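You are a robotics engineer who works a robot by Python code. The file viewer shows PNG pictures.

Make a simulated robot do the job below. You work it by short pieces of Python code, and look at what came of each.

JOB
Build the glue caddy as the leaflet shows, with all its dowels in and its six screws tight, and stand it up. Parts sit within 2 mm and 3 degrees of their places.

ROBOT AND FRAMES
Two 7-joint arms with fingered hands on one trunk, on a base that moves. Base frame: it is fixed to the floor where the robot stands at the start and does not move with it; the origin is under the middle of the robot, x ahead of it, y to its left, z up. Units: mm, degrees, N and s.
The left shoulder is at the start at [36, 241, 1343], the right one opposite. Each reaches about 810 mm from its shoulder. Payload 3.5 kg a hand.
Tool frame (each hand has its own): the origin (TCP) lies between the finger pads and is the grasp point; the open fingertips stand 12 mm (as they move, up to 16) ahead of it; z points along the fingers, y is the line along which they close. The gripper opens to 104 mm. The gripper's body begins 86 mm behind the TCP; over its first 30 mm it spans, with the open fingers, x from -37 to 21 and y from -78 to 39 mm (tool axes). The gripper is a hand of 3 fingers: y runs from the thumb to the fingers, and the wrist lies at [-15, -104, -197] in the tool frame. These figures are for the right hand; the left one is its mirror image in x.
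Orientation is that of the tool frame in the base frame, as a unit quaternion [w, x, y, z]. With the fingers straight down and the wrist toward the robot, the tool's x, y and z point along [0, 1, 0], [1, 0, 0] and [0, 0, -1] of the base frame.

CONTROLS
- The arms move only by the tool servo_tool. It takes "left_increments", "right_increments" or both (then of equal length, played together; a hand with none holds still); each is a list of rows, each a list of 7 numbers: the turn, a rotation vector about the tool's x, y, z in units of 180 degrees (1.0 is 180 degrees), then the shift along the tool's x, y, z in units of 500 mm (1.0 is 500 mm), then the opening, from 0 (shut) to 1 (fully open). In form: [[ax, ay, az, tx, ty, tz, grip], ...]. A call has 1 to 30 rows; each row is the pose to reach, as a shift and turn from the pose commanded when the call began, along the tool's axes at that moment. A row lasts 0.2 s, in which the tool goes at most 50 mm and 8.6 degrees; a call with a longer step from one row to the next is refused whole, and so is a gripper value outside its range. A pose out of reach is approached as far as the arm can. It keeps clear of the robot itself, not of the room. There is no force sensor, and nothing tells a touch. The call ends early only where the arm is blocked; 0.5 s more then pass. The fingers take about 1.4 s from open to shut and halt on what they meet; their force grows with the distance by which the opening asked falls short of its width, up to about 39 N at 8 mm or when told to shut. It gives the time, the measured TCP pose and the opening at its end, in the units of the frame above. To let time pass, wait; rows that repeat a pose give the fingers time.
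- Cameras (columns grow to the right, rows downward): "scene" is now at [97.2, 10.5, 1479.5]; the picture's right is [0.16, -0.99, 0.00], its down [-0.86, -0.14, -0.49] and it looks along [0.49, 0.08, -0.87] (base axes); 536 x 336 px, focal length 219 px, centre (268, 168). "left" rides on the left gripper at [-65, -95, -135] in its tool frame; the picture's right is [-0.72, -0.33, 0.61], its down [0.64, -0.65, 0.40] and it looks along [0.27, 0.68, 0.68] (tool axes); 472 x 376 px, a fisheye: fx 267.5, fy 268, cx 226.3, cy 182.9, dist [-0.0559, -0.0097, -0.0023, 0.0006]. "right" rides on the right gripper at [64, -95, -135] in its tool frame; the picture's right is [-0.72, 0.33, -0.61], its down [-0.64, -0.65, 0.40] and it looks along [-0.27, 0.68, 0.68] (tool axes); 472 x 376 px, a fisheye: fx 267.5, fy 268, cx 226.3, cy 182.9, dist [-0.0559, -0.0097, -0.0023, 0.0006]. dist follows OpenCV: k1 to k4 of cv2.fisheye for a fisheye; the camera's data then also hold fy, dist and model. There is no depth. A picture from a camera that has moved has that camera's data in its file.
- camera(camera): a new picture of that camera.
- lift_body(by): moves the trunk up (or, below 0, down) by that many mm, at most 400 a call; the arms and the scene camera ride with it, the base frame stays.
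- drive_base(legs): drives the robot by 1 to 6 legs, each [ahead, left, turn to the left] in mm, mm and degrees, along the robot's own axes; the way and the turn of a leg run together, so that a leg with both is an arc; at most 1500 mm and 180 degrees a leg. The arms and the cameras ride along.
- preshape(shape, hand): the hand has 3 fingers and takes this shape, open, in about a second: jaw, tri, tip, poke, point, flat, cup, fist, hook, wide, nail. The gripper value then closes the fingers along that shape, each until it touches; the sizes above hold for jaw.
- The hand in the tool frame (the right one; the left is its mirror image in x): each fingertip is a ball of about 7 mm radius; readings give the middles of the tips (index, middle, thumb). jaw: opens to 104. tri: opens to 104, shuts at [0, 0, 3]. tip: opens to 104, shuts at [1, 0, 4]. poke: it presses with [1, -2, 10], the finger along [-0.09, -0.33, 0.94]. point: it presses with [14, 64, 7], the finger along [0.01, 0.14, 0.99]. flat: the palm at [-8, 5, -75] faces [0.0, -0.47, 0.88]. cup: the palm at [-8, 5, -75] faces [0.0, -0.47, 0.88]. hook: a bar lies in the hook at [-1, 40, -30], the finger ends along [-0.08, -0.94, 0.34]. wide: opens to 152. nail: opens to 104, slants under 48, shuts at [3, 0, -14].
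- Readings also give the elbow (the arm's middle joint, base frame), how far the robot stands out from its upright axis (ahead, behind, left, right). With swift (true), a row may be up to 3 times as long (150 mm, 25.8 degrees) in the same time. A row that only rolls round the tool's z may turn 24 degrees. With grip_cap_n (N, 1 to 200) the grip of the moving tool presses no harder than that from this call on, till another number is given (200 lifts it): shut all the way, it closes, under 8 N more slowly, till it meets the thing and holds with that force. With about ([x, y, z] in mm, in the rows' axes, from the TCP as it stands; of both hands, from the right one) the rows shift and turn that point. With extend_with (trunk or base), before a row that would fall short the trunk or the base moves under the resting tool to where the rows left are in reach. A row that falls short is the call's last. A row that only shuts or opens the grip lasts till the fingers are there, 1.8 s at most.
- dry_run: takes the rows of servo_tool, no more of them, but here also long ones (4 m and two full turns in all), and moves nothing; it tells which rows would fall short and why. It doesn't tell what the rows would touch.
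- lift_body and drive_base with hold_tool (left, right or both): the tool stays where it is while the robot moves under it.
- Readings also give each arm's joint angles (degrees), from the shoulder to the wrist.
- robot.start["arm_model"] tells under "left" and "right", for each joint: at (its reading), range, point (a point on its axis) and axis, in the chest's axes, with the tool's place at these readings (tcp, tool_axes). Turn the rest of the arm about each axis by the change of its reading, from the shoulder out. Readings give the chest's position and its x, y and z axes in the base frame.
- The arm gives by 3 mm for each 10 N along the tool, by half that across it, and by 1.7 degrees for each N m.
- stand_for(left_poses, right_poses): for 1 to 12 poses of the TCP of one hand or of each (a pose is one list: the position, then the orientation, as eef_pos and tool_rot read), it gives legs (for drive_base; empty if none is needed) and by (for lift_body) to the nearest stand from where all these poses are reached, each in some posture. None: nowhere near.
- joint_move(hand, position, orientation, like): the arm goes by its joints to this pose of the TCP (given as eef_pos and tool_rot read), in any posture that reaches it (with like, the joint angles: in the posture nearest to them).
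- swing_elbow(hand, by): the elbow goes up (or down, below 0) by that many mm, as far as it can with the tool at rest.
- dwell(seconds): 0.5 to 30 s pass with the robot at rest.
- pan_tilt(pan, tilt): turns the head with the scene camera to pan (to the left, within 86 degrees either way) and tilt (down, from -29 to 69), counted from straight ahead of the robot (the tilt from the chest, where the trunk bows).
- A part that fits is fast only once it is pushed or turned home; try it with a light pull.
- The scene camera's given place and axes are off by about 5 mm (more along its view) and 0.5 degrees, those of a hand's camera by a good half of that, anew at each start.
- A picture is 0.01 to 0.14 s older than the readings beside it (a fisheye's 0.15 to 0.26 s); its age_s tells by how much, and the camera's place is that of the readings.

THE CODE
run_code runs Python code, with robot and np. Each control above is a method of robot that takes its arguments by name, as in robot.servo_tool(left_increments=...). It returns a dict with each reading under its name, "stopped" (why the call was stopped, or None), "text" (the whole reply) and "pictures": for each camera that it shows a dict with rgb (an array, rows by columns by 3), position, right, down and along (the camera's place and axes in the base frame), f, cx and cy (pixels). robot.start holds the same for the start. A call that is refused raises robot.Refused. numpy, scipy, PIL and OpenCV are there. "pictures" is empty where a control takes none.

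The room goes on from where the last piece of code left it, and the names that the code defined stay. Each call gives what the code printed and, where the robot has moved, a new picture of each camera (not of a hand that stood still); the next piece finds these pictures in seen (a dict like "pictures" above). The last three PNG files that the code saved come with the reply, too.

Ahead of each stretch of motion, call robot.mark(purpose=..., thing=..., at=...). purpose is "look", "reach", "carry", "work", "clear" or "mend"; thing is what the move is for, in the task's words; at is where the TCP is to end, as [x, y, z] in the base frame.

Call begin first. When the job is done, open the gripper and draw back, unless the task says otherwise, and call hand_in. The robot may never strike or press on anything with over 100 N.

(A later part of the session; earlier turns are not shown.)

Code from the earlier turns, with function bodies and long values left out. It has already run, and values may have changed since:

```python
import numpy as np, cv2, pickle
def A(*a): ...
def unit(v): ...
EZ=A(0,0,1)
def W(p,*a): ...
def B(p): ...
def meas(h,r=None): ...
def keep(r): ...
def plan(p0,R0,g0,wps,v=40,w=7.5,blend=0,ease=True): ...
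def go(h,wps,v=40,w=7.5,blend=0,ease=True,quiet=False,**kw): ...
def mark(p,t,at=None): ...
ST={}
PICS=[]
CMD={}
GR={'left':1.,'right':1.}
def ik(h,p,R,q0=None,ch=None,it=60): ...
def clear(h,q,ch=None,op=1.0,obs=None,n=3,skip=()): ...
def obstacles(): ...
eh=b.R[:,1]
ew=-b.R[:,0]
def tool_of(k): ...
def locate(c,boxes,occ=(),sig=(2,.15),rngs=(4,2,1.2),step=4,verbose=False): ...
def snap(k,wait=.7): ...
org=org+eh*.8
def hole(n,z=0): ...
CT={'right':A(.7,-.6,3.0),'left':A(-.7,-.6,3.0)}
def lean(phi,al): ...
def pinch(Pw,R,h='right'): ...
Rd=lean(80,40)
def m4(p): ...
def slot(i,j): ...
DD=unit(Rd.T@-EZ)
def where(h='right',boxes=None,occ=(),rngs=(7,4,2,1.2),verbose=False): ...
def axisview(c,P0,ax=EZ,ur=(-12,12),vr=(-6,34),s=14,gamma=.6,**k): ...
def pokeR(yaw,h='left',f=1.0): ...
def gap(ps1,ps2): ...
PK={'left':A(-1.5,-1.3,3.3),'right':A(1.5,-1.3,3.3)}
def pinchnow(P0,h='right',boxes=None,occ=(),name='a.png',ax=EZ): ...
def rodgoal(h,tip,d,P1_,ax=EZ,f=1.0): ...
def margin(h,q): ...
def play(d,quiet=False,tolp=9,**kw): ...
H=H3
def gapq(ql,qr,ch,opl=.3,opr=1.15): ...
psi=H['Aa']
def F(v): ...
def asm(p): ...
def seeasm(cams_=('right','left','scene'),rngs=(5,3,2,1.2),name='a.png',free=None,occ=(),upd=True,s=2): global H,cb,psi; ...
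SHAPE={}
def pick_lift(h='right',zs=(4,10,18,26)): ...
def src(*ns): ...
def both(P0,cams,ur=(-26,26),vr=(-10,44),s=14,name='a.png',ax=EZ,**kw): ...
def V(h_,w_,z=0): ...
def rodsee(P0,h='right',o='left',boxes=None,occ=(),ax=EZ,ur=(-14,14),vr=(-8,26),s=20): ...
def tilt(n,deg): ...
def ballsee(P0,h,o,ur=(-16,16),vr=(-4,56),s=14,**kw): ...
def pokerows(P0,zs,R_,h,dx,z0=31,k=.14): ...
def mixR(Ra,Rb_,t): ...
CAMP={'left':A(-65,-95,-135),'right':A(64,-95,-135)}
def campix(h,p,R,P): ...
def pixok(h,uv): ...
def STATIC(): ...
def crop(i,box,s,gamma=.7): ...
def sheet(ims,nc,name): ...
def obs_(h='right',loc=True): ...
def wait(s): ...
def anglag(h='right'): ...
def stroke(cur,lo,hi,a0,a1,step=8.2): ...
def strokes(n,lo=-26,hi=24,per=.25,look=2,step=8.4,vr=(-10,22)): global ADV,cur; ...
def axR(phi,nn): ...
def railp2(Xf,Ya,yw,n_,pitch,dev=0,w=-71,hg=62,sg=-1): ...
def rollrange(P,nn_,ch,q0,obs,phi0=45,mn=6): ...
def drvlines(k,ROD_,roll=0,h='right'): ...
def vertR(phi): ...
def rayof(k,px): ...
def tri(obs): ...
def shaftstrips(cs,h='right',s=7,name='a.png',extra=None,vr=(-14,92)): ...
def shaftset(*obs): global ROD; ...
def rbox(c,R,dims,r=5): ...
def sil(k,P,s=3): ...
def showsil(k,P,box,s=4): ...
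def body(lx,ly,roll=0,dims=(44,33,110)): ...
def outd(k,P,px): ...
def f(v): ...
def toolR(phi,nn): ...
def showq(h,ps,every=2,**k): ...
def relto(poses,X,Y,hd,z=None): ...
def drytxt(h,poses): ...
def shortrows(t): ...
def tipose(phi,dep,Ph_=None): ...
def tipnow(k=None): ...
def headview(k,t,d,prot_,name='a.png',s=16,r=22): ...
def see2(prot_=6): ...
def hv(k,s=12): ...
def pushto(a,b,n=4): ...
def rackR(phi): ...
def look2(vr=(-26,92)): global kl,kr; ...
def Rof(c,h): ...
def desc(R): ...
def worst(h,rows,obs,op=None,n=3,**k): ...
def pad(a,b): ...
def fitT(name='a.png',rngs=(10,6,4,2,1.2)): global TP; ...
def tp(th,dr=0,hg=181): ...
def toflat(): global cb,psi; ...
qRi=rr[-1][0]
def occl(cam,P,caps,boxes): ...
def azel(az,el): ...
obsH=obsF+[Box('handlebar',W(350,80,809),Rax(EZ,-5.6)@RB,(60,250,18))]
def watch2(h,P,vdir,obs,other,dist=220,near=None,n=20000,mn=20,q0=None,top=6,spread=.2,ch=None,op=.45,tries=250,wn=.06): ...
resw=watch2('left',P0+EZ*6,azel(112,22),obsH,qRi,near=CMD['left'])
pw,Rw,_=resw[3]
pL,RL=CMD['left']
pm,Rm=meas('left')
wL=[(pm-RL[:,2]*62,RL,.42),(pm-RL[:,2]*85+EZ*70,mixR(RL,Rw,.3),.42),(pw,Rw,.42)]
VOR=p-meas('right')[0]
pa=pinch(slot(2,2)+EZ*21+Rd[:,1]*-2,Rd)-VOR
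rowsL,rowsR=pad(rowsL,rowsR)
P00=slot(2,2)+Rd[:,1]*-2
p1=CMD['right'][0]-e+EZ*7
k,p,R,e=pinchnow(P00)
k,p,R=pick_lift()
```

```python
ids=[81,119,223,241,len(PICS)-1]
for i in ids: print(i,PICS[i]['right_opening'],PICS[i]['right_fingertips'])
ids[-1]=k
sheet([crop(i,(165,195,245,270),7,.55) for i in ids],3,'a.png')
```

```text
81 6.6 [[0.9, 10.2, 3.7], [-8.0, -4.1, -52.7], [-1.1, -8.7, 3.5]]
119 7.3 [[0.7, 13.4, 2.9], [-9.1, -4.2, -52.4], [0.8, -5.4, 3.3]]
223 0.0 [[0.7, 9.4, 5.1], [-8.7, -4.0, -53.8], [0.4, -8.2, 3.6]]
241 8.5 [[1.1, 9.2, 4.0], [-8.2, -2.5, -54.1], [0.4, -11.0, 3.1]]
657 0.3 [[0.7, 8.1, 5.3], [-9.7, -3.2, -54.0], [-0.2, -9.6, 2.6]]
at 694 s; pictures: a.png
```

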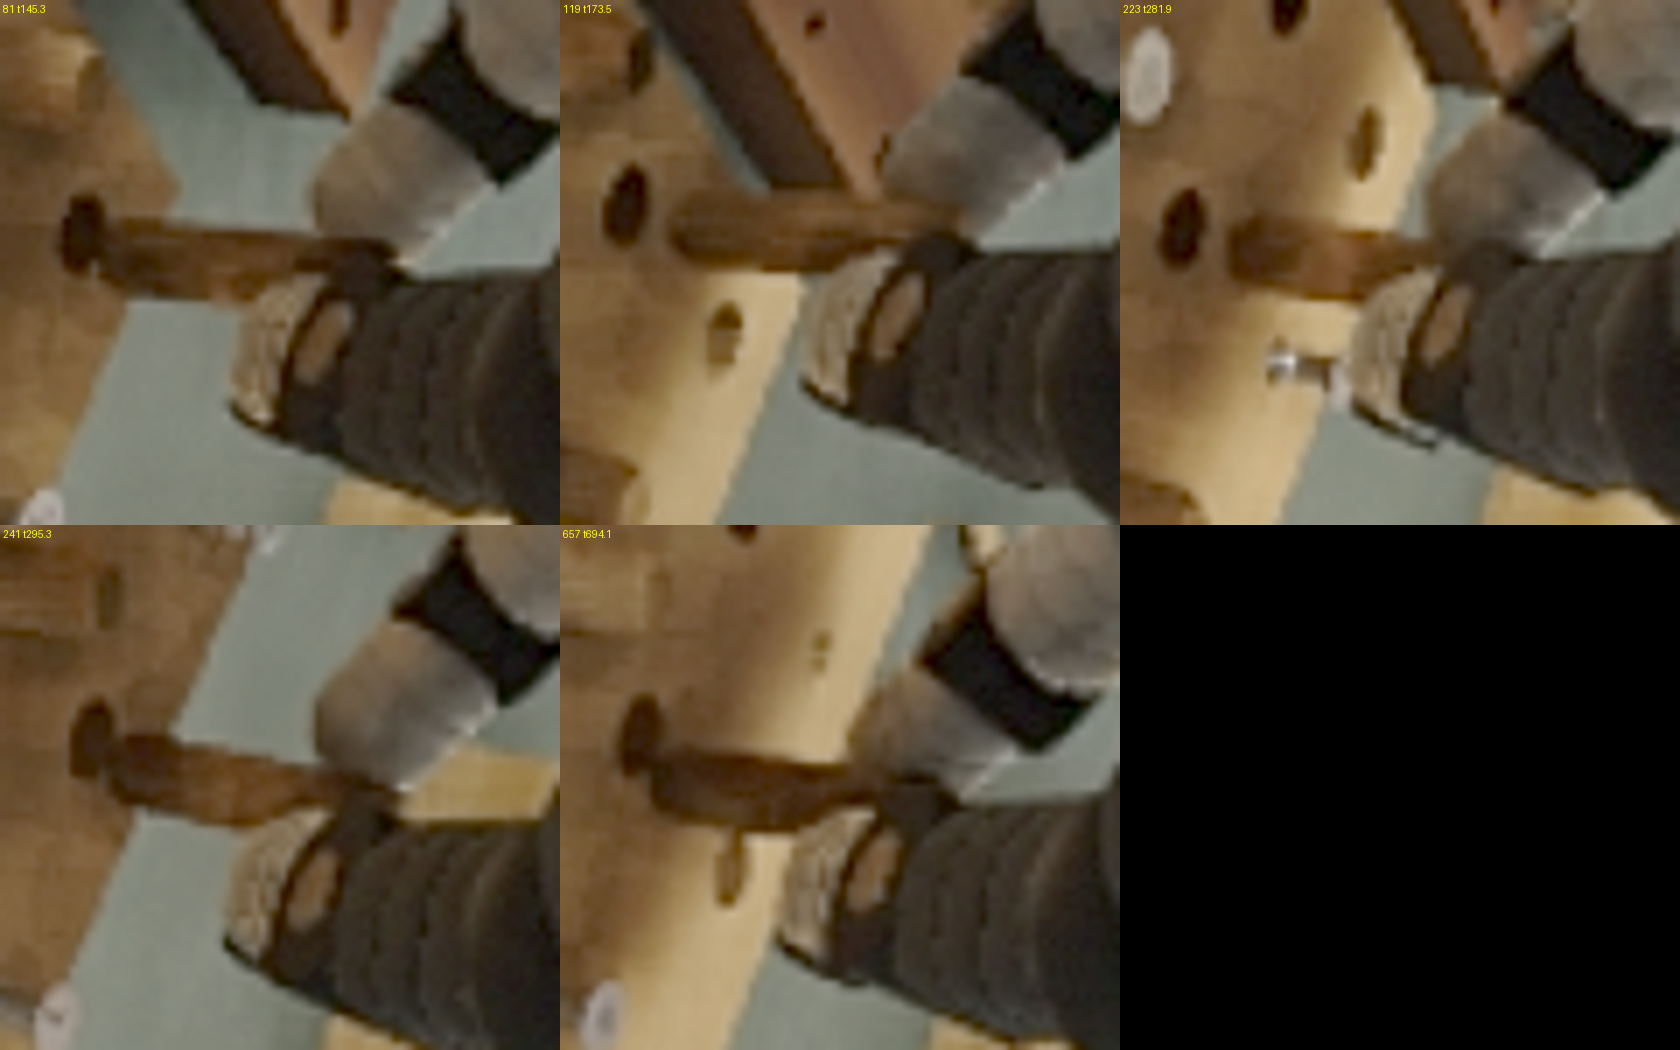

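```python
k0=k; wait(1.5); k,p,R=where('right'); print(ST['r']['right_opening'],ST['r']['right_fingertips'])
sheet([crop(c_,(165,195,245,270),7,.55) for c_ in (k0,k)],2,'a.png')
ROD=(CT['right']+DD*25,-DD)
ks_=locate(snap('scene'),STATIC(),sig=(2.5,.3),rngs=(4,2,1.2))
t=p+R@ROD[0]; im,u=axisview(k,t,EZ,ur=(-16,16),vr=(-14,36),s=16,lines=[A([t,t+EZ*30])],gamma=.5); im.save('b.png'); print(B(t)-B(slot(2,2)),u)
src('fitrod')
```

```text
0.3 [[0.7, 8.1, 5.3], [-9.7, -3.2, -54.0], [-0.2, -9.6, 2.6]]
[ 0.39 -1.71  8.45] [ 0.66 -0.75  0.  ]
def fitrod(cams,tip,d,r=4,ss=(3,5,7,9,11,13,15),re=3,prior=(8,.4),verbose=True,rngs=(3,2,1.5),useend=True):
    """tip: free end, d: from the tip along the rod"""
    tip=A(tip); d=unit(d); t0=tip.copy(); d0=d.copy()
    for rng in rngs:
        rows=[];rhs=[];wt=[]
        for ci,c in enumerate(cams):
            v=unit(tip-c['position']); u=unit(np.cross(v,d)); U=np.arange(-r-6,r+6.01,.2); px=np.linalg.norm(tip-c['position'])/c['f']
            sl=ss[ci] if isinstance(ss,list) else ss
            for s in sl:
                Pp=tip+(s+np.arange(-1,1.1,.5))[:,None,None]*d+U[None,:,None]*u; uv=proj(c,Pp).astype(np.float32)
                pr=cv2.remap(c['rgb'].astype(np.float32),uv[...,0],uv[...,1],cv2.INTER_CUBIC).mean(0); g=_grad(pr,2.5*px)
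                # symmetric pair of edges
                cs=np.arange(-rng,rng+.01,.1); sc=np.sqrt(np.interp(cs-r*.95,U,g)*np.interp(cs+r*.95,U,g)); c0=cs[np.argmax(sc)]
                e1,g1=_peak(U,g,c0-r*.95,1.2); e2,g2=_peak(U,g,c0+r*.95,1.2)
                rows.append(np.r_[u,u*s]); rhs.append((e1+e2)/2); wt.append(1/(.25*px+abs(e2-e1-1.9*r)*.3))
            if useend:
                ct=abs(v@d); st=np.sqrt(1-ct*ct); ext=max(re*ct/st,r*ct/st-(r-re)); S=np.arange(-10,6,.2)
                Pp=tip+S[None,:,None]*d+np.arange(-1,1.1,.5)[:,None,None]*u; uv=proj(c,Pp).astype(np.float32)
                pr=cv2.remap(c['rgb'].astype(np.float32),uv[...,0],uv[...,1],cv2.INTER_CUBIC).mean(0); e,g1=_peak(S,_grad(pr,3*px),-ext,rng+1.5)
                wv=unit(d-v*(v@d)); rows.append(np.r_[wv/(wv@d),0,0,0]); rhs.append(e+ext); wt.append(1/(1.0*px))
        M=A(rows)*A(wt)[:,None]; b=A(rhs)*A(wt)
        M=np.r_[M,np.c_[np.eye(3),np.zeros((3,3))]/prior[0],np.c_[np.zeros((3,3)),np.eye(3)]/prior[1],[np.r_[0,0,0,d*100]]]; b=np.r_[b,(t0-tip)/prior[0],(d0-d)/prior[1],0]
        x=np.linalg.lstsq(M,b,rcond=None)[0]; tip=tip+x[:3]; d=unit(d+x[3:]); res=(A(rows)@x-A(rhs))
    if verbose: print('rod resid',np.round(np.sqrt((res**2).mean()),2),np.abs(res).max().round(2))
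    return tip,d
at 696 s; pictures: scene, a.png, b.png
```

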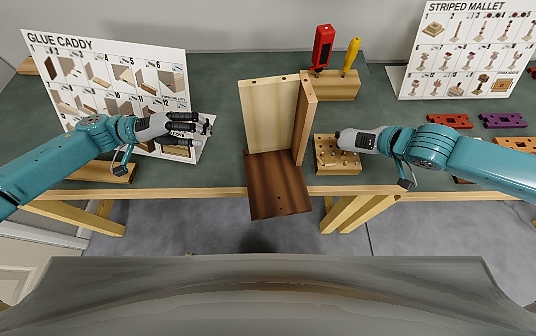

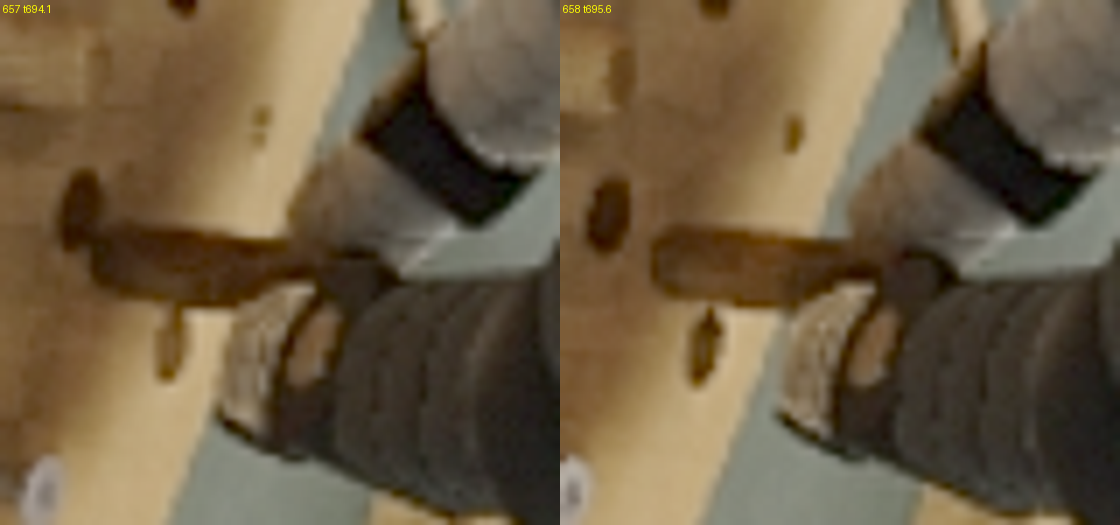

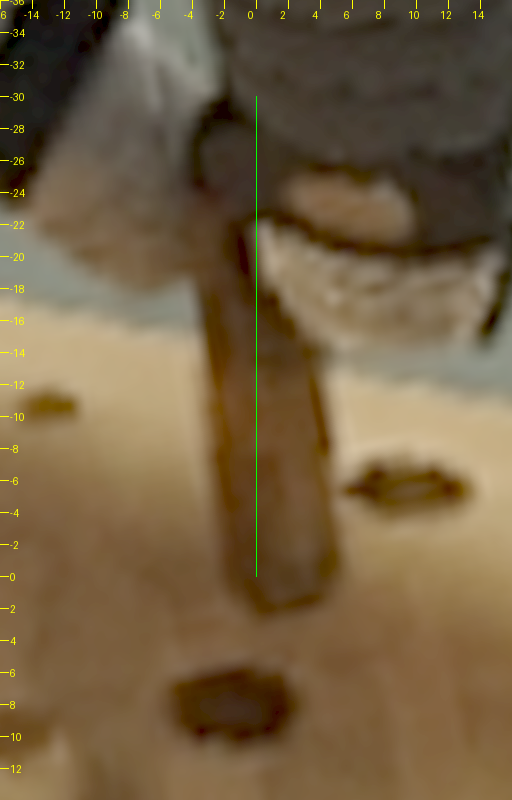

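```python
P0=hole('rL'); VOR=p-meas('right')[0]; Ri=lean(psi+45,40)
obsF=[o_ for o_ in obstacles() if o_.name not in('red',)]+asm(H)+[m4(H)[0]]
pe=P0+EZ*11-Ri@ROD[0]-VOR
wR=[(CMD['right'][0]+EZ*18+W(-15,5,0)-W(0,0,0),Rd,0),(W(318,-580,887),Rd,0),(W(312,-480,868),mixR(Rd,Ri,.55),0),(W(340,-372,860),Ri,0),(pe,Ri,0)]
ps=plan(*CMD['right'],0,wR,blend=20,v=24,w=5); print(len(ps),worst('right',ps,obsF,op=.1),shortrows(drytxt('right',ps[:30])),gap([CMD['left']+(.4,)],ps))
mark('carry','dowel',pe)
play({'right':ps})
k,cl,tip,d=rodsee(P0,vr=(-8,44),s=15)
```

```text
18 (np.float64(0.1), 7, [(10, 'thumb', 'bottom'), (22, 'fing', 'railR'), (26, 'fing', 'bottom')]) ok (43, 17, 'fing', 'palm')
right bench [ 385.27 -359.67  857.6 ] off [-0.61  0.01  0.54] ang [-0.26  0.02  0.16] open 0.3 q [34.1, -0.9, -68.4, 96.0, -18.0, -78.0, 4.0] elbow [ 139. -635.  967.]
t 699.5 robot bench [ -69.28 -423.04] head 16.5 chest z 1230.3 stopped None
pred tip [ 2.43  0.43 10.2 ] dir [-0.  0.  1.] vis-cmd [ 0.68  0.64 -0.81] open 0.3 [[0.7, 8.1, 5.3], [0.9, -9.9, 2.9]]
right u [ 0.19 -0.98  0.  ] cam [164.29  31.22 100.2 ]
left u [ 0.97 -0.25  0.  ] cam [ 67.51 261.49 122.37]
at 700 s; pictures: scene, right, b.png
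```

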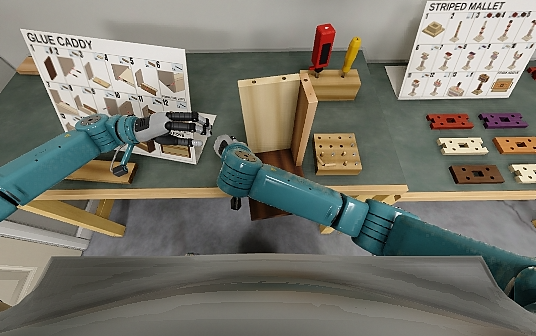

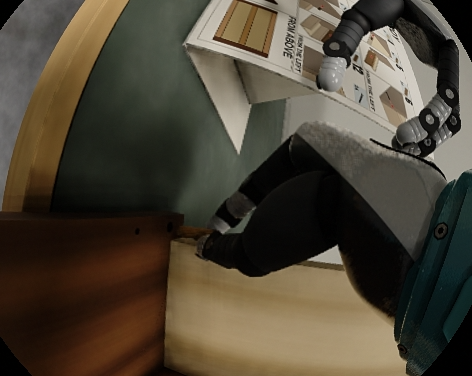

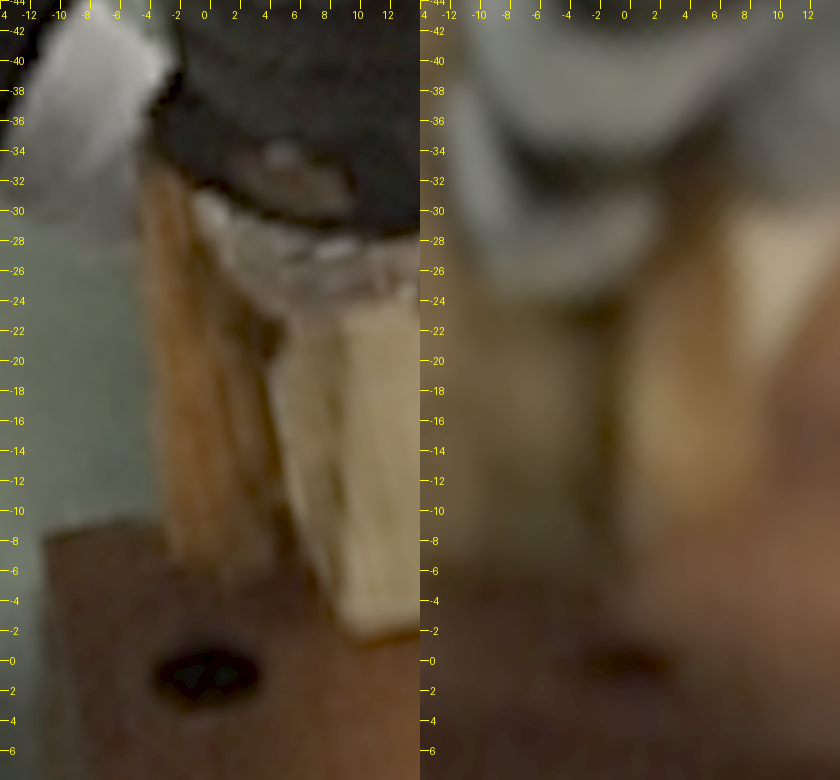

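```python
def setrod(k,hwz,dhw):
    global ROD
    p,R=tool_of(k); tip=P0+V(*hwz); d=unit(V(dhw[0],dhw[1],1)); ROD=(R.T@(tip-p),R.T@d); return tip,d
print(V(1,0,0),eh)
tip,d=setrod(k,(4.25,-.3,11.2),(.02,.078))
pn,Rn=rodgoal('right',tip,d,P0+EZ*2.2)
go('right',[(pn,Rn,0)],v=4,w=2,quiet=True)
k,cl,tip,d=rodsee(P0,vr=(-8,30),s=20)
```

```text
[-0.9  -0.43  0.  ] [-0.9  -0.43  0.  ]
pred tip [-0.22  0.67  2.59] dir [ 0.01 -0.01  1.  ] vis-cmd [ 0.65  1.25 -0.34] open 0.3 [[0.7, 8.1, 5.3], [0.9, -9.9, 2.9]]
right u [ 0.15 -0.99  0.  ] cam [158.62  24.68  95.98]
left u [ 0.97 -0.25  0.  ] cam [ 67.86 261.52 121.82]
at 701 s; pictures: scene, right, b.png
```

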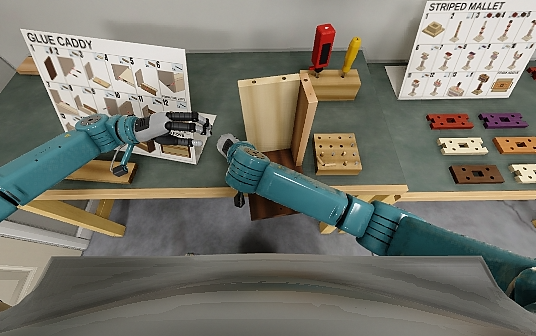

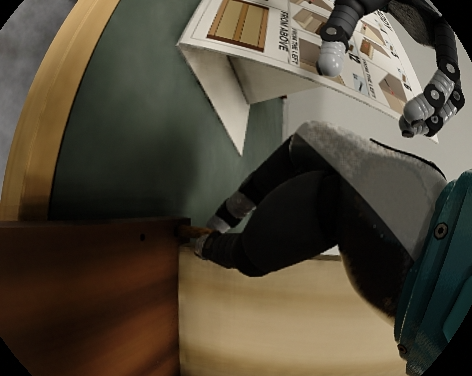

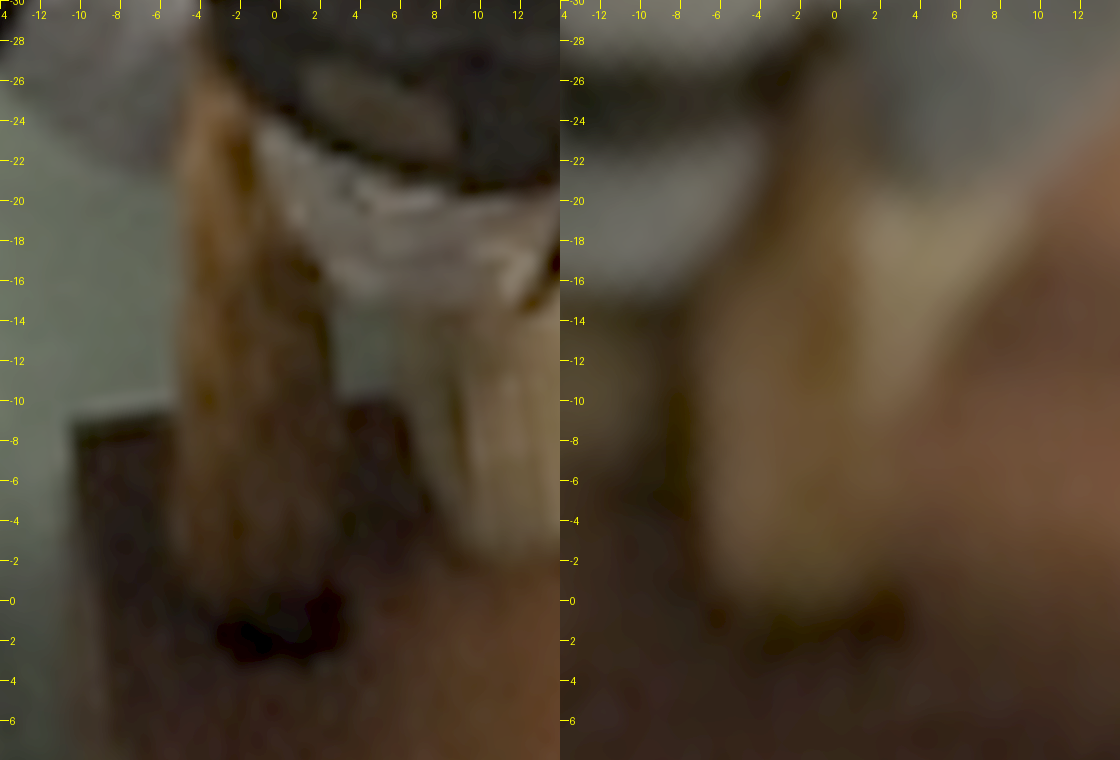

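```python
tip,d=setrod(k,(-1.66,.76,1.5),(-.02,0))
p0,R0=CMD['right']; m0=meas('right')[0]
play({'right':[(p0+V(2.0,-.9,.3),R0,0)]*2},quiet=True); print(F(meas('right')[0]-m0))
k,cl,tip,d=rodsee(P0,vr=(-8,30),s=20)
```

```text
[ 1.15 -3.33  0.7 ]
pred tip [-1.19 -1.49  1.19] dir [-0.02  0.    1.  ] vis-cmd [-0.85 -0.09 -0.96] open 0.3 [[0.7, 8.1, 5.3], [0.9, -9.9, 2.9]]
right u [ 0.14 -0.99  0.  ] cam [159.16  22.49  95.53]
left u [ 0.97 -0.25  0.  ] cam [ 67.68 261.46 121.6 ]
at 702 s; pictures: scene, b.png
```

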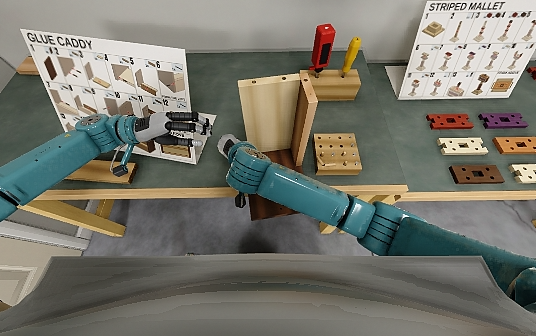

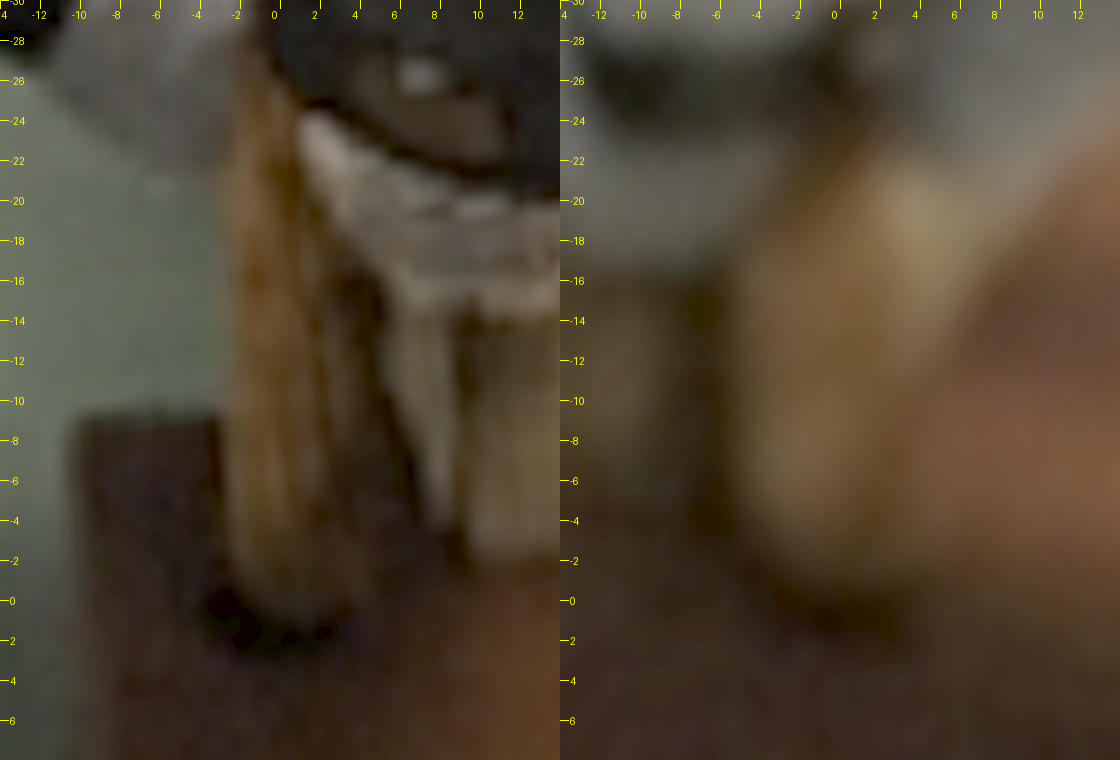

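```python
tip,d=setrod(k,(-1.13,-1.57,1.6),(-.0,0))
p0,R0=CMD['right']; m0=meas('right')[0]
play({'right':[(p0+V(.6,1.0,-1.6),R0,0)]*2},quiet=True); print(F(meas('right')[0]-m0))
k,cl,tip,d=rodsee(P0,vr=(-8,30),s=20)
```

```text
[-0.41  2.47 -1.7 ]
pred tip [-1.74 -0.59  0.27] dir [-0. -0.  1.] vis-cmd [-2.09 -0.13 -0.69] open 0.3 [[0.7, 8.1, 5.3], [0.9, -9.9, 2.9]]
right u [ 0.15 -0.99  0.  ] cam [158.45  23.52  94.36]
left u [ 0.97 -0.25  0.  ] cam [ 68.07 261.47 121.62]
at 703 s; pictures: scene, b.png
```

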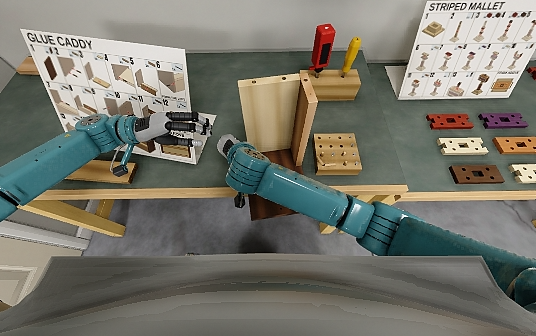

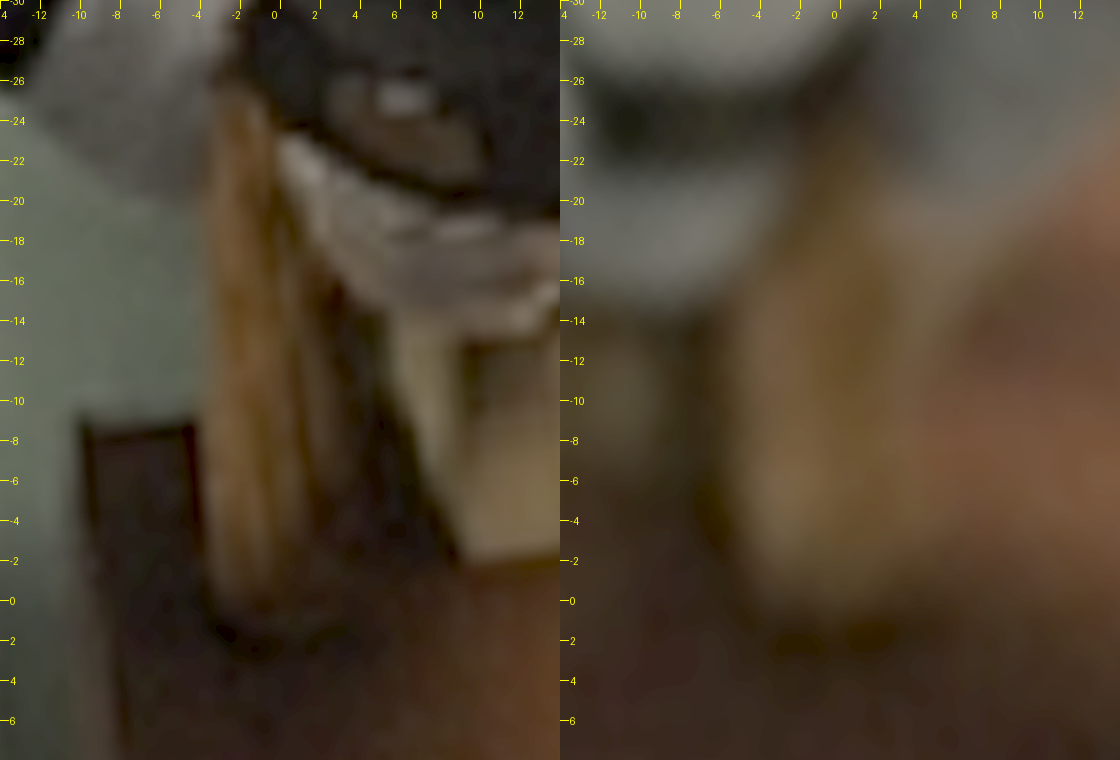

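```python
p0,R0=CMD['right']; m0=meas('right')[0]
mark('work','dowel',p0-EZ*4)
play({'right':[(p0+V(.1,0,-2),R0,0),(p0+V(.2,0,-4.2),R0,0)]},quiet=True); print(F(meas('right')[0]-m0))
k,cl,tip,d=rodsee(P0,vr=(-8,30),s=20)
```

```text
[ 1.06 -0.82 -3.2 ]
pred tip [ 1.11  0.41 -2.69] dir [ 0. -0.  1.] vis-cmd [0.61 0.88 0.55] open 0.3 [[0.7, 8.1, 5.3], [0.0, -9.2, 2.8]]
right u [ 0.15 -0.99  0.  ] cam [161.46  24.56  91.11]
left u [ 0.97 -0.25  0.  ] cam [ 68.44 261.39 122.12]
at 703 s; pictures: scene, right, b.png
```

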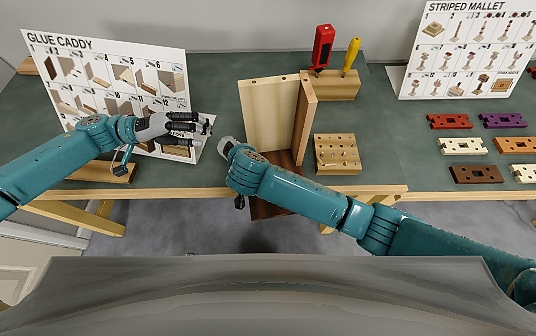

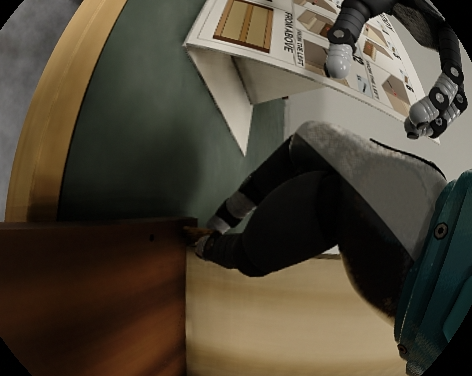

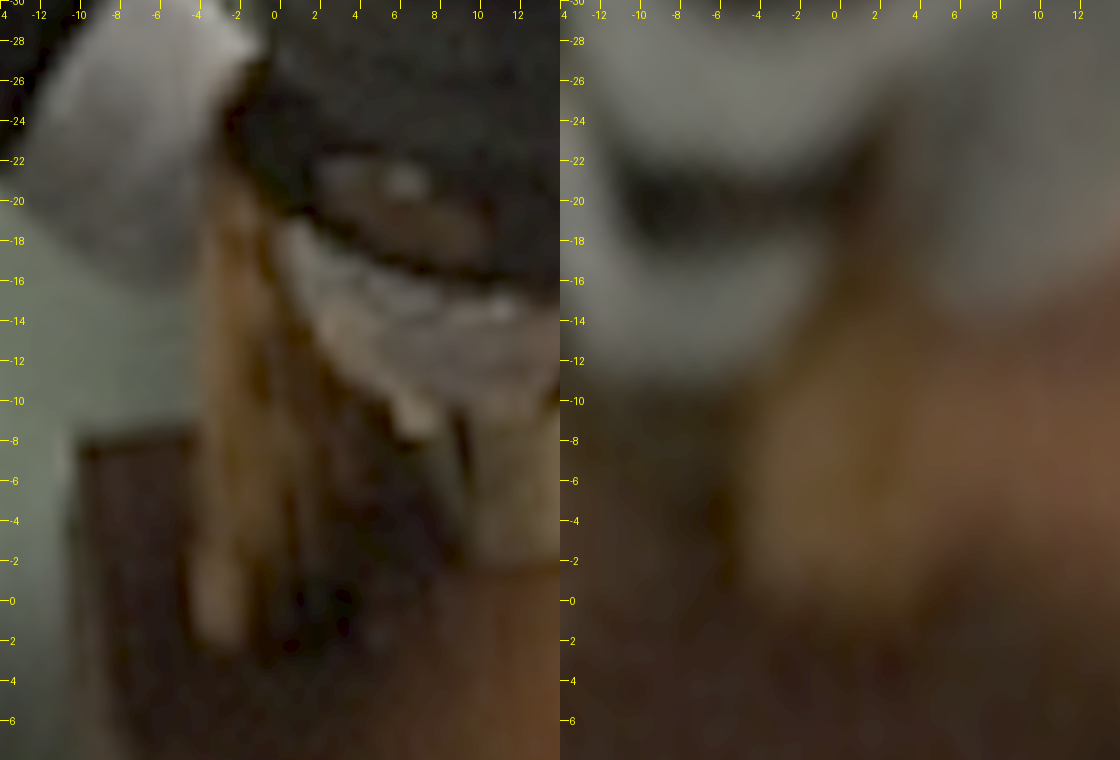

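```python
p0,R0=CMD['right']; m0=meas('right')[0]
play({'right':[(p0+V(-.4,-.1,-2),R0,0),(p0+V(-.8,-.2,-4),R0,0)]},quiet=True); print(F(meas('right')[0]-m0))
k0=k; k,cl,tip,d=rodsee(P0,vr=(-8,30),s=20)
sheet([crop(c_,(165,195,245,270),7,.45) for c_ in (k0,k)],2,'a.png')
```

```text
[-0.06  1.75 -3.8 ]
pred tip [ 0.12  0.22 -4.96] dir [ 0. -0.  1.] vis-cmd [0.47 0.89 2.28] open 0.3 [[0.8, 7.0, 4.9], [0.0, -9.2, 2.8]]
right u [ 0.15 -0.99  0.  ] cam [160.66  24.35  88.51]
left u [ 0.97 -0.25  0.  ] cam [ 68.66 261.3  122.11]
at 704 s; pictures: scene, right, b.png, a.png
```

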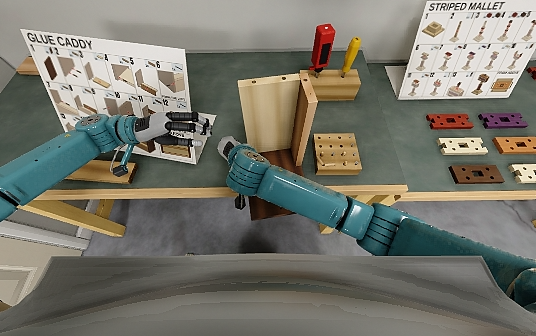

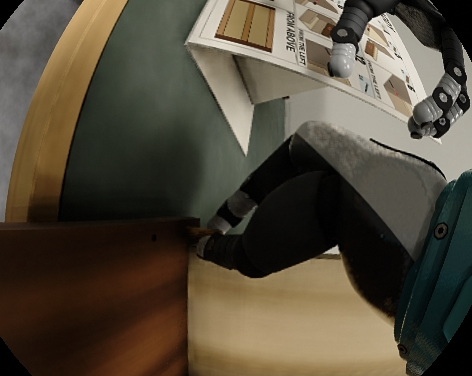

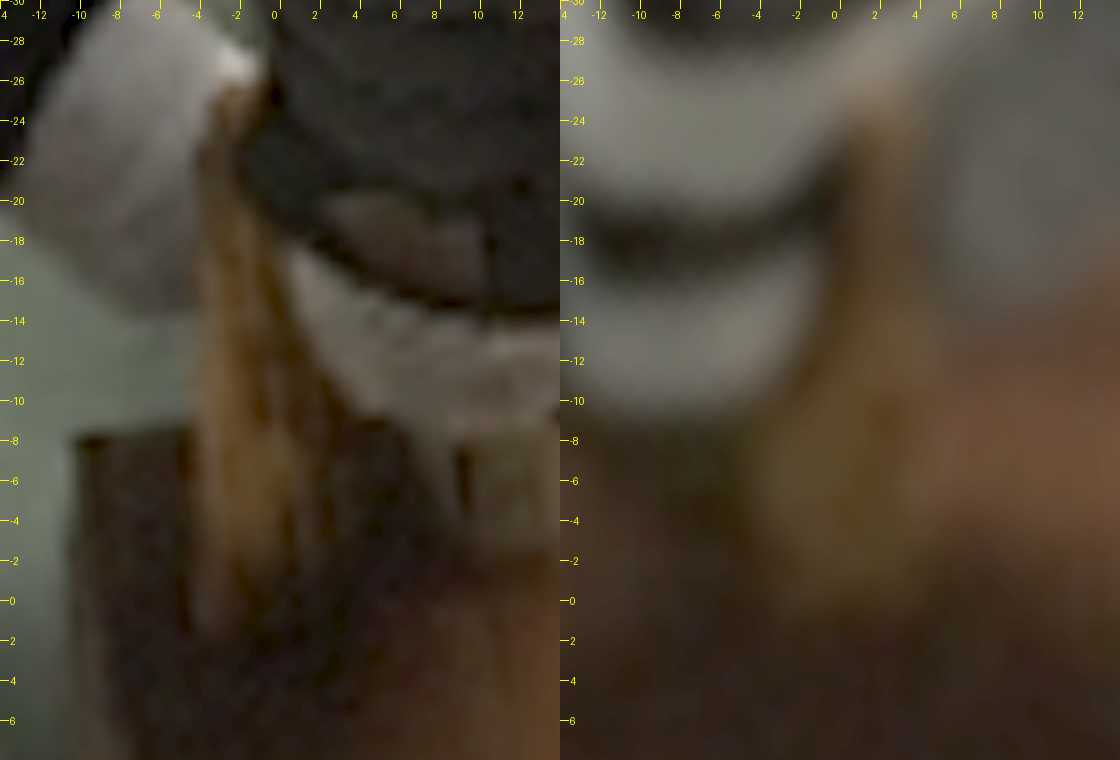

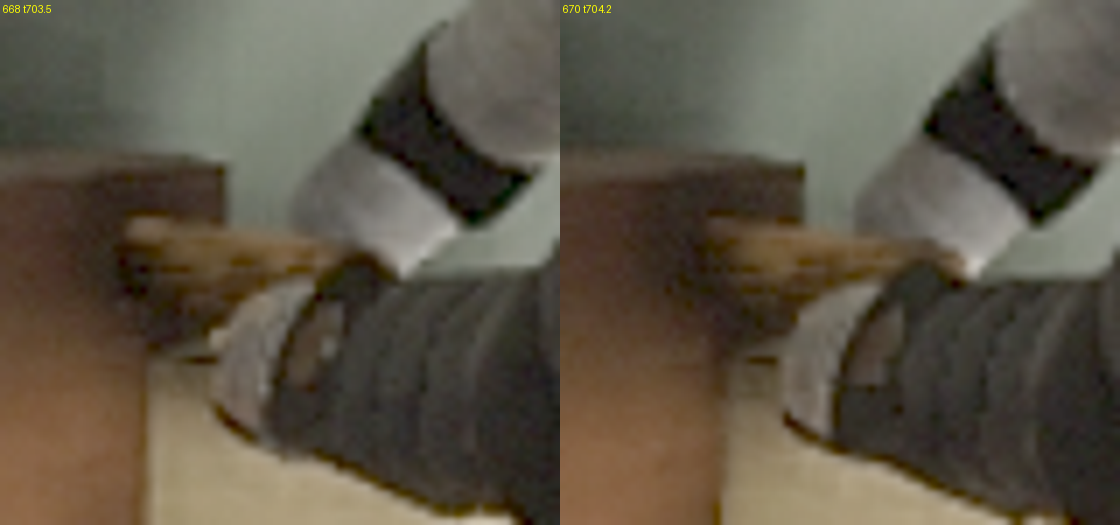

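```python
away=unit(hole('rL')-(org+eh*18+ew*62)); Rp=tilt(away,5)@pokeR(psi-45,'left')
pk0=P0+EZ*40-Rp@PK['left']
psL=plan(*CMD['left'],1.,[(pk0+EZ*25+W(-25,25,0)-W(0,0,0),mixR(CMD['left'][1],Rp,.85),1.),(pk0,Rp,1.)],blend=10,v=25,w=7); SHAPE['left']='poke'; rl=showq('left',psL,every=4); print(worst('left',psL,obsF)); qLp=rl[-1][0]
resr=watch2('right',P0+EZ*25,azel(-122,22),obsF,qLp,dist=220,near=CMD['right'],op=.2,top=5); SHAPE['left']=None
```

```text
0 [ 363. -274.  943.] [ 34.  54. -51.  89. -20.  57.  67.] 0.0 55 [ 104.   48. 1065.]
4 [ 363. -308.  910.] [ 34.  60. -61. 109. -26.  16.  82.] 0.1 35 [  90.   65. 1081.]
8 [ 377. -346.  873.] [ 63.  52. -98. 117. -15. -26.  90.] 0.0 27 [ 168.   37. 1111.]
10 [ 388. -358.  861.] [  65.   48. -100.  114.  -11.  -31.   89.] 0.1 30 [ 184.   19. 1106.]
(np.float64(0.1), 25, [(-13, 'fing', 'bottom'), (11, 'thumb', 'bottom'), (28, 'palm', 'bottom')])
0 30 [ 331. -361.  856.] y az 117 el -12 | z az 19 tilt 57 cam az -135 el 15 d 216 [183. 281.] 31 (36, 'fing', 'side') (35, 'palm', 'fing')
1 32 [ 310. -352.  856.] y az 146 el -34 | z az 31 tilt 58 cam az -128 el 28 d 206 [134. 291.] 32 (21, 'fing', 'side') (29, 'cam', 'palm')
2 33 [ 344. -413.  968.] y az 103 el -25 | z az 18 tilt 100 cam az -124 el 20 d 256 [148. 100.] 19 (53, 'thumb', 'railR') (31, 'palm', 'fing')
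3 33 [ 285. -365.  914.] y az 143 el -47 | z az 54 tilt 90 cam az -117 el 26 d 224 [ 74. 172.] 24 (35, 'cam', 'railR') (48, 'cam', 'fing')
4 33 [ 347. -393.  893.] y az 124 el -1 | z az 33 tilt 75 cam az -120 el 6 d 224 [145. 222.] 35 (28, 'cam', 'block') (32, 'palm', 'fing')
at 704 s; pictures: none, as the robot has not moved
```

```python
SHAPE['left']='poke'
for pp in ((315,-440,880),(300,-450,900),(315,-480,890)):
    for ph_ in (95,110,125):
        for al in (40,55):
            R_=lean(ph_,al); p_=W(*pp); q,ep,ea=ik('right',p_,R_,qRi); cam=p_+R_@CAMP['right']; db=B(W(0,0,0)+cam-P0); px=campix('right',p_,R_,P0+EZ*25)
            print(pp,ph_,al,'az %.0f'%np.degrees(np.arctan2(db[1],db[0])),px.round(),round(pixok('right',px)),round(ep),round(margin('right',q)),clear('right',q,None,.2,obsF,n=2)[0],gapq(qLp,q,None,0,.2)[0],round(occl(cam,P0+EZ*25,[],[o_ for o_ in obsF if o_.name=='railR'])))
SHAPE['left']=None
```

```text
(315, -440, 880) 95 40 az -137 [224. 222.] 39 0 17 (48, 'thumb', 'railR') (54, 'palm', 'fing') 76
(315, -440, 880) 95 55 az -139 [206. 211.] 21 0 16 (51, 'thumb', 'railR') (60, 'palm', 'fing') 79
(315, -440, 880) 110 40 az -128 [219. 247.] 34 0 21 (42, 'palm', 'railR') (64, 'palm', 'fing') 55
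(315, -440, 880) 110 55 az -129 [197. 236.] 12 0 19 (44, 'thumb', 'railR') (71, 'palm', 'fing') 58
(315, -440, 880) 125 40 az -119 [212. 271.] 27 0 28 (27, 'palm', 'railR') (74, 'palm', 'fing') 33
(315, -440, 880) 125 55 az -120 [187. 259.] 2 0 26 (37, 'thumb', 'railR') (82, 'palm', 'fing') 35
(300, -450, 900) 95 40 az -138 [213. 222.] 28 0 11 (54, 'thumb', 'railR') (67, 'cam', 'fing') 77
(300, -450, 900) 95 55 az -139 [192. 209.] 7 0 10 (58, 'thumb', 'railR') (68, 'cam', 'fing') 80
(300, -450, 900) 110 40 az -129 [208. 249.] 23 0 15 (49, 'thumb', 'railR') (72, 'cam', 'fing') 58
(300, -450, 900) 110 55 az -130 [183. 235.] 0 0 13 (52, 'thumb', 'railR') (75, 'cam', 'fing') 60
(300, -450, 900) 125 40 az -121 [199. 275.] 14 0 22 (42, 'palm', 'railR') (80, 'cam', 'fing') 37
(300, -450, 900) 125 55 az -122 [172. 261.] 0 0 20 (45, 'thumb', 'railR') (84, 'cam', 'fing') 39
(315, -480, 890) 95 40 az -132 [228. 197.] 43 0 13 (31, 'thumb', 'railR') (86, 'palm', 'fing') 63
(315, -480, 890) 95 55 az -133 [210. 186.] 25 0 12 (35, 'thumb', 'railR') (91, 'palm', 'fing') 66
(315, -480, 890) 110 40 az -123 [225. 227.] 40 0 18 (26, 'thumb', 'railR') (96, 'palm', 'fing') 44
(315, -480, 890) 110 55 az -125 [202. 215.] 17 0 16 (30, 'thumb', 'railR') (102, 'palm', 'fing') 47
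(315, -480, 890) 125 40 az -115 [218. 256.] 33 0 25 (20, 'thumb', 'railR') (107, 'palm', 'fing') 24
(315, -480, 890) 125 55 az -116 [192. 244.] 7 0 23 (24, 'thumb', 'railR') (113, 'palm', 'fing') 26
at 704 s; pictures: none, as the robot has not moved
```

```python
p0,R0=CMD['right']; pm=p0+EZ*2
Rw_=lean(110,58); wR=[(pm-R0[:,2]*32,R0,.17),(W(305,-450,895),Rw_,.17)]
rowsR=[(pm,R0,.1),(pm,R0,.17),(pm,R0,.17)]+plan(pm,R0,.17,wR,blend=12,v=25,w=7)
print(worst('right',rowsR[4:],obsF),gap([CMD['left']+(.4,)],rowsR))
mark('clear','dowel',wR[-1][0])
play({'right':rowsR},quiet=True)
kr,p,R=where('right'); kl=locate(snap('left'),STATIC(),sig=(2.5,.3),rngs=(7,4,2,1.2)); both(P0,(kr,kl),ur=(-14,14),vr=(-6,36),s=14)
```

```text
(np.float64(0.1), 15, [(25, 'thumb', 'bottom'), (31, 'fing', 'bottom'), (39, 'palm', 'bottom')]) (41, 4, 'fing', 'palm')
right u [-0.67 -0.74  0.  ] cam [ 219.31 -196.44   92.99]
left u [ 0.97 -0.25  0.  ] cam [ 68.57 261.11 123.  ]
at 709 s; pictures: scene, right, a.png
```

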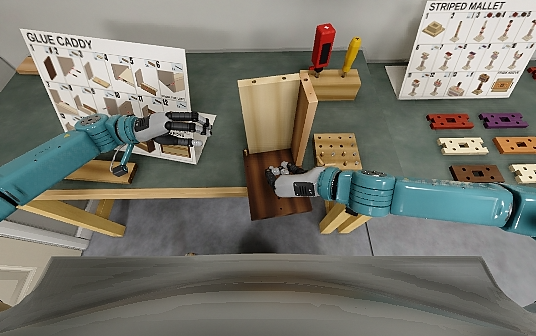

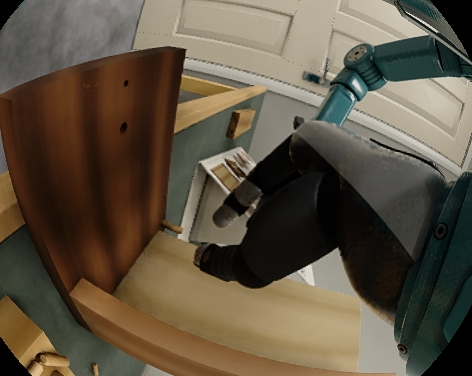

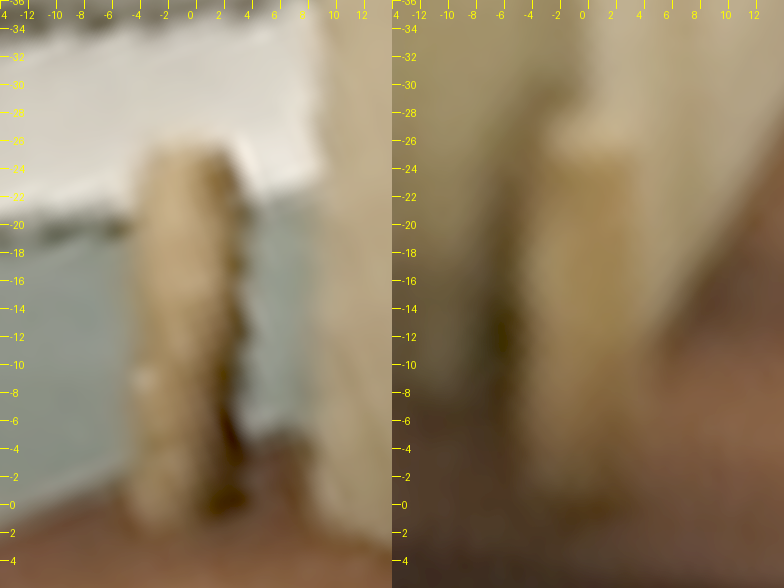

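```python
VOL=tool_of(kl)[0]-meas('left')[0]; print(VOL)
mark('reach','dowel',pk0)
keep(robot.preshape(shape='poke',hand='left')); GR['left']=1.
pk0=P0+EZ*40-Rp@PK['left']-VOL*.5
psL=plan(*CMD['left'],1.,[(pk0+EZ*25+W(-25,25,0)-W(0,0,0),mixR(CMD['left'][1],Rp,.85),1.),(pk0,Rp,1.)],blend=10,v=25,w=7); print(shortrows(drytxt('left',psL)))
play({'left':psL})
k,k2,tn=ballsee(P0,'left','right')
```

```text
[-0.65  2.29  0.29]
ok
left bench [ 386.41 -359.4   859.7 ] off [-1.81 -0.67 -1.61] ang [0.18 0.14 0.02] open 0.0 q [63.9, 47.5, -99.0, 114.6, -10.0, -32.0, 87.6] elbow [ 183.   22. 1102.]
t 713.3 robot bench [ -69.28 -423.04] head 16.5 chest z 1229.1 stopped None
ball [ 1.16 -2.81 41.91] nominal [ 1.39 -1.82 40.52] vis-cmd [ 1.16 -0.62  0.64] tip [-2.7, 1.7, 3.1]
left u [ 0.43 -0.9   0.  ] cam [135.72  65.24 136.45]
right u [-0.67 -0.75  0.  ] cam [ 219.34 -195.99   92.87]
at 713 s; pictures: scene, left, b.png
```

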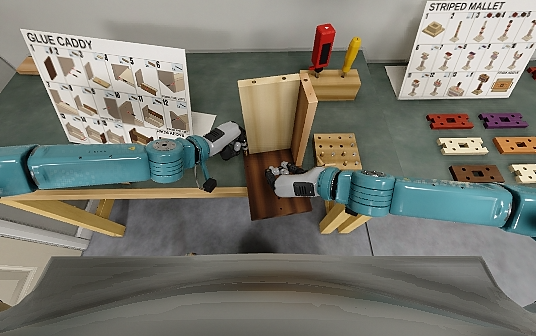

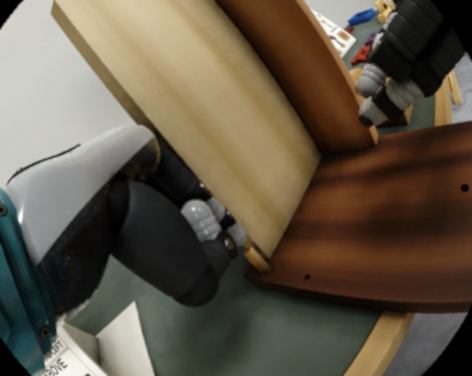

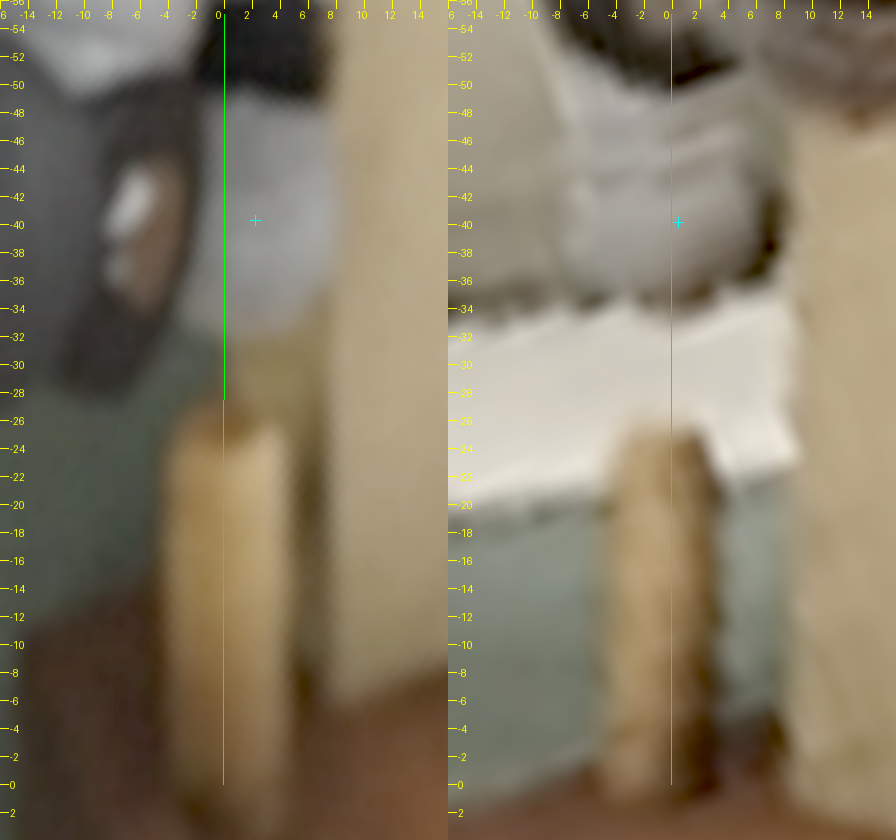

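```python
dx=-VOL*.5+V(-.6,.8,0)
rows=pokerows(P0,[36,31,26,21,16,11],Rp,'left',dx)
mark('work','dowel',rows[-1][0]-EZ*12)
play({'left':rows},quiet=True,tolp=40); k,k2,tn=ballsee(P0,'left','right',vr=(-4,44))
```

```text
ball [-0.31 -1.67 22.14] nominal [ 0.34 -0.5  22.23] vis-cmd [-1.33 -2.   11.34] tip [-2.3, 1.5, 4.6]
left u [ 0.45 -0.89  0.  ] cam [135.42  67.91 116.13]
right u [-0.66 -0.75  0.  ] cam [ 220.33 -195.93   93.04]
at 715 s; pictures: scene, left, b.png
```

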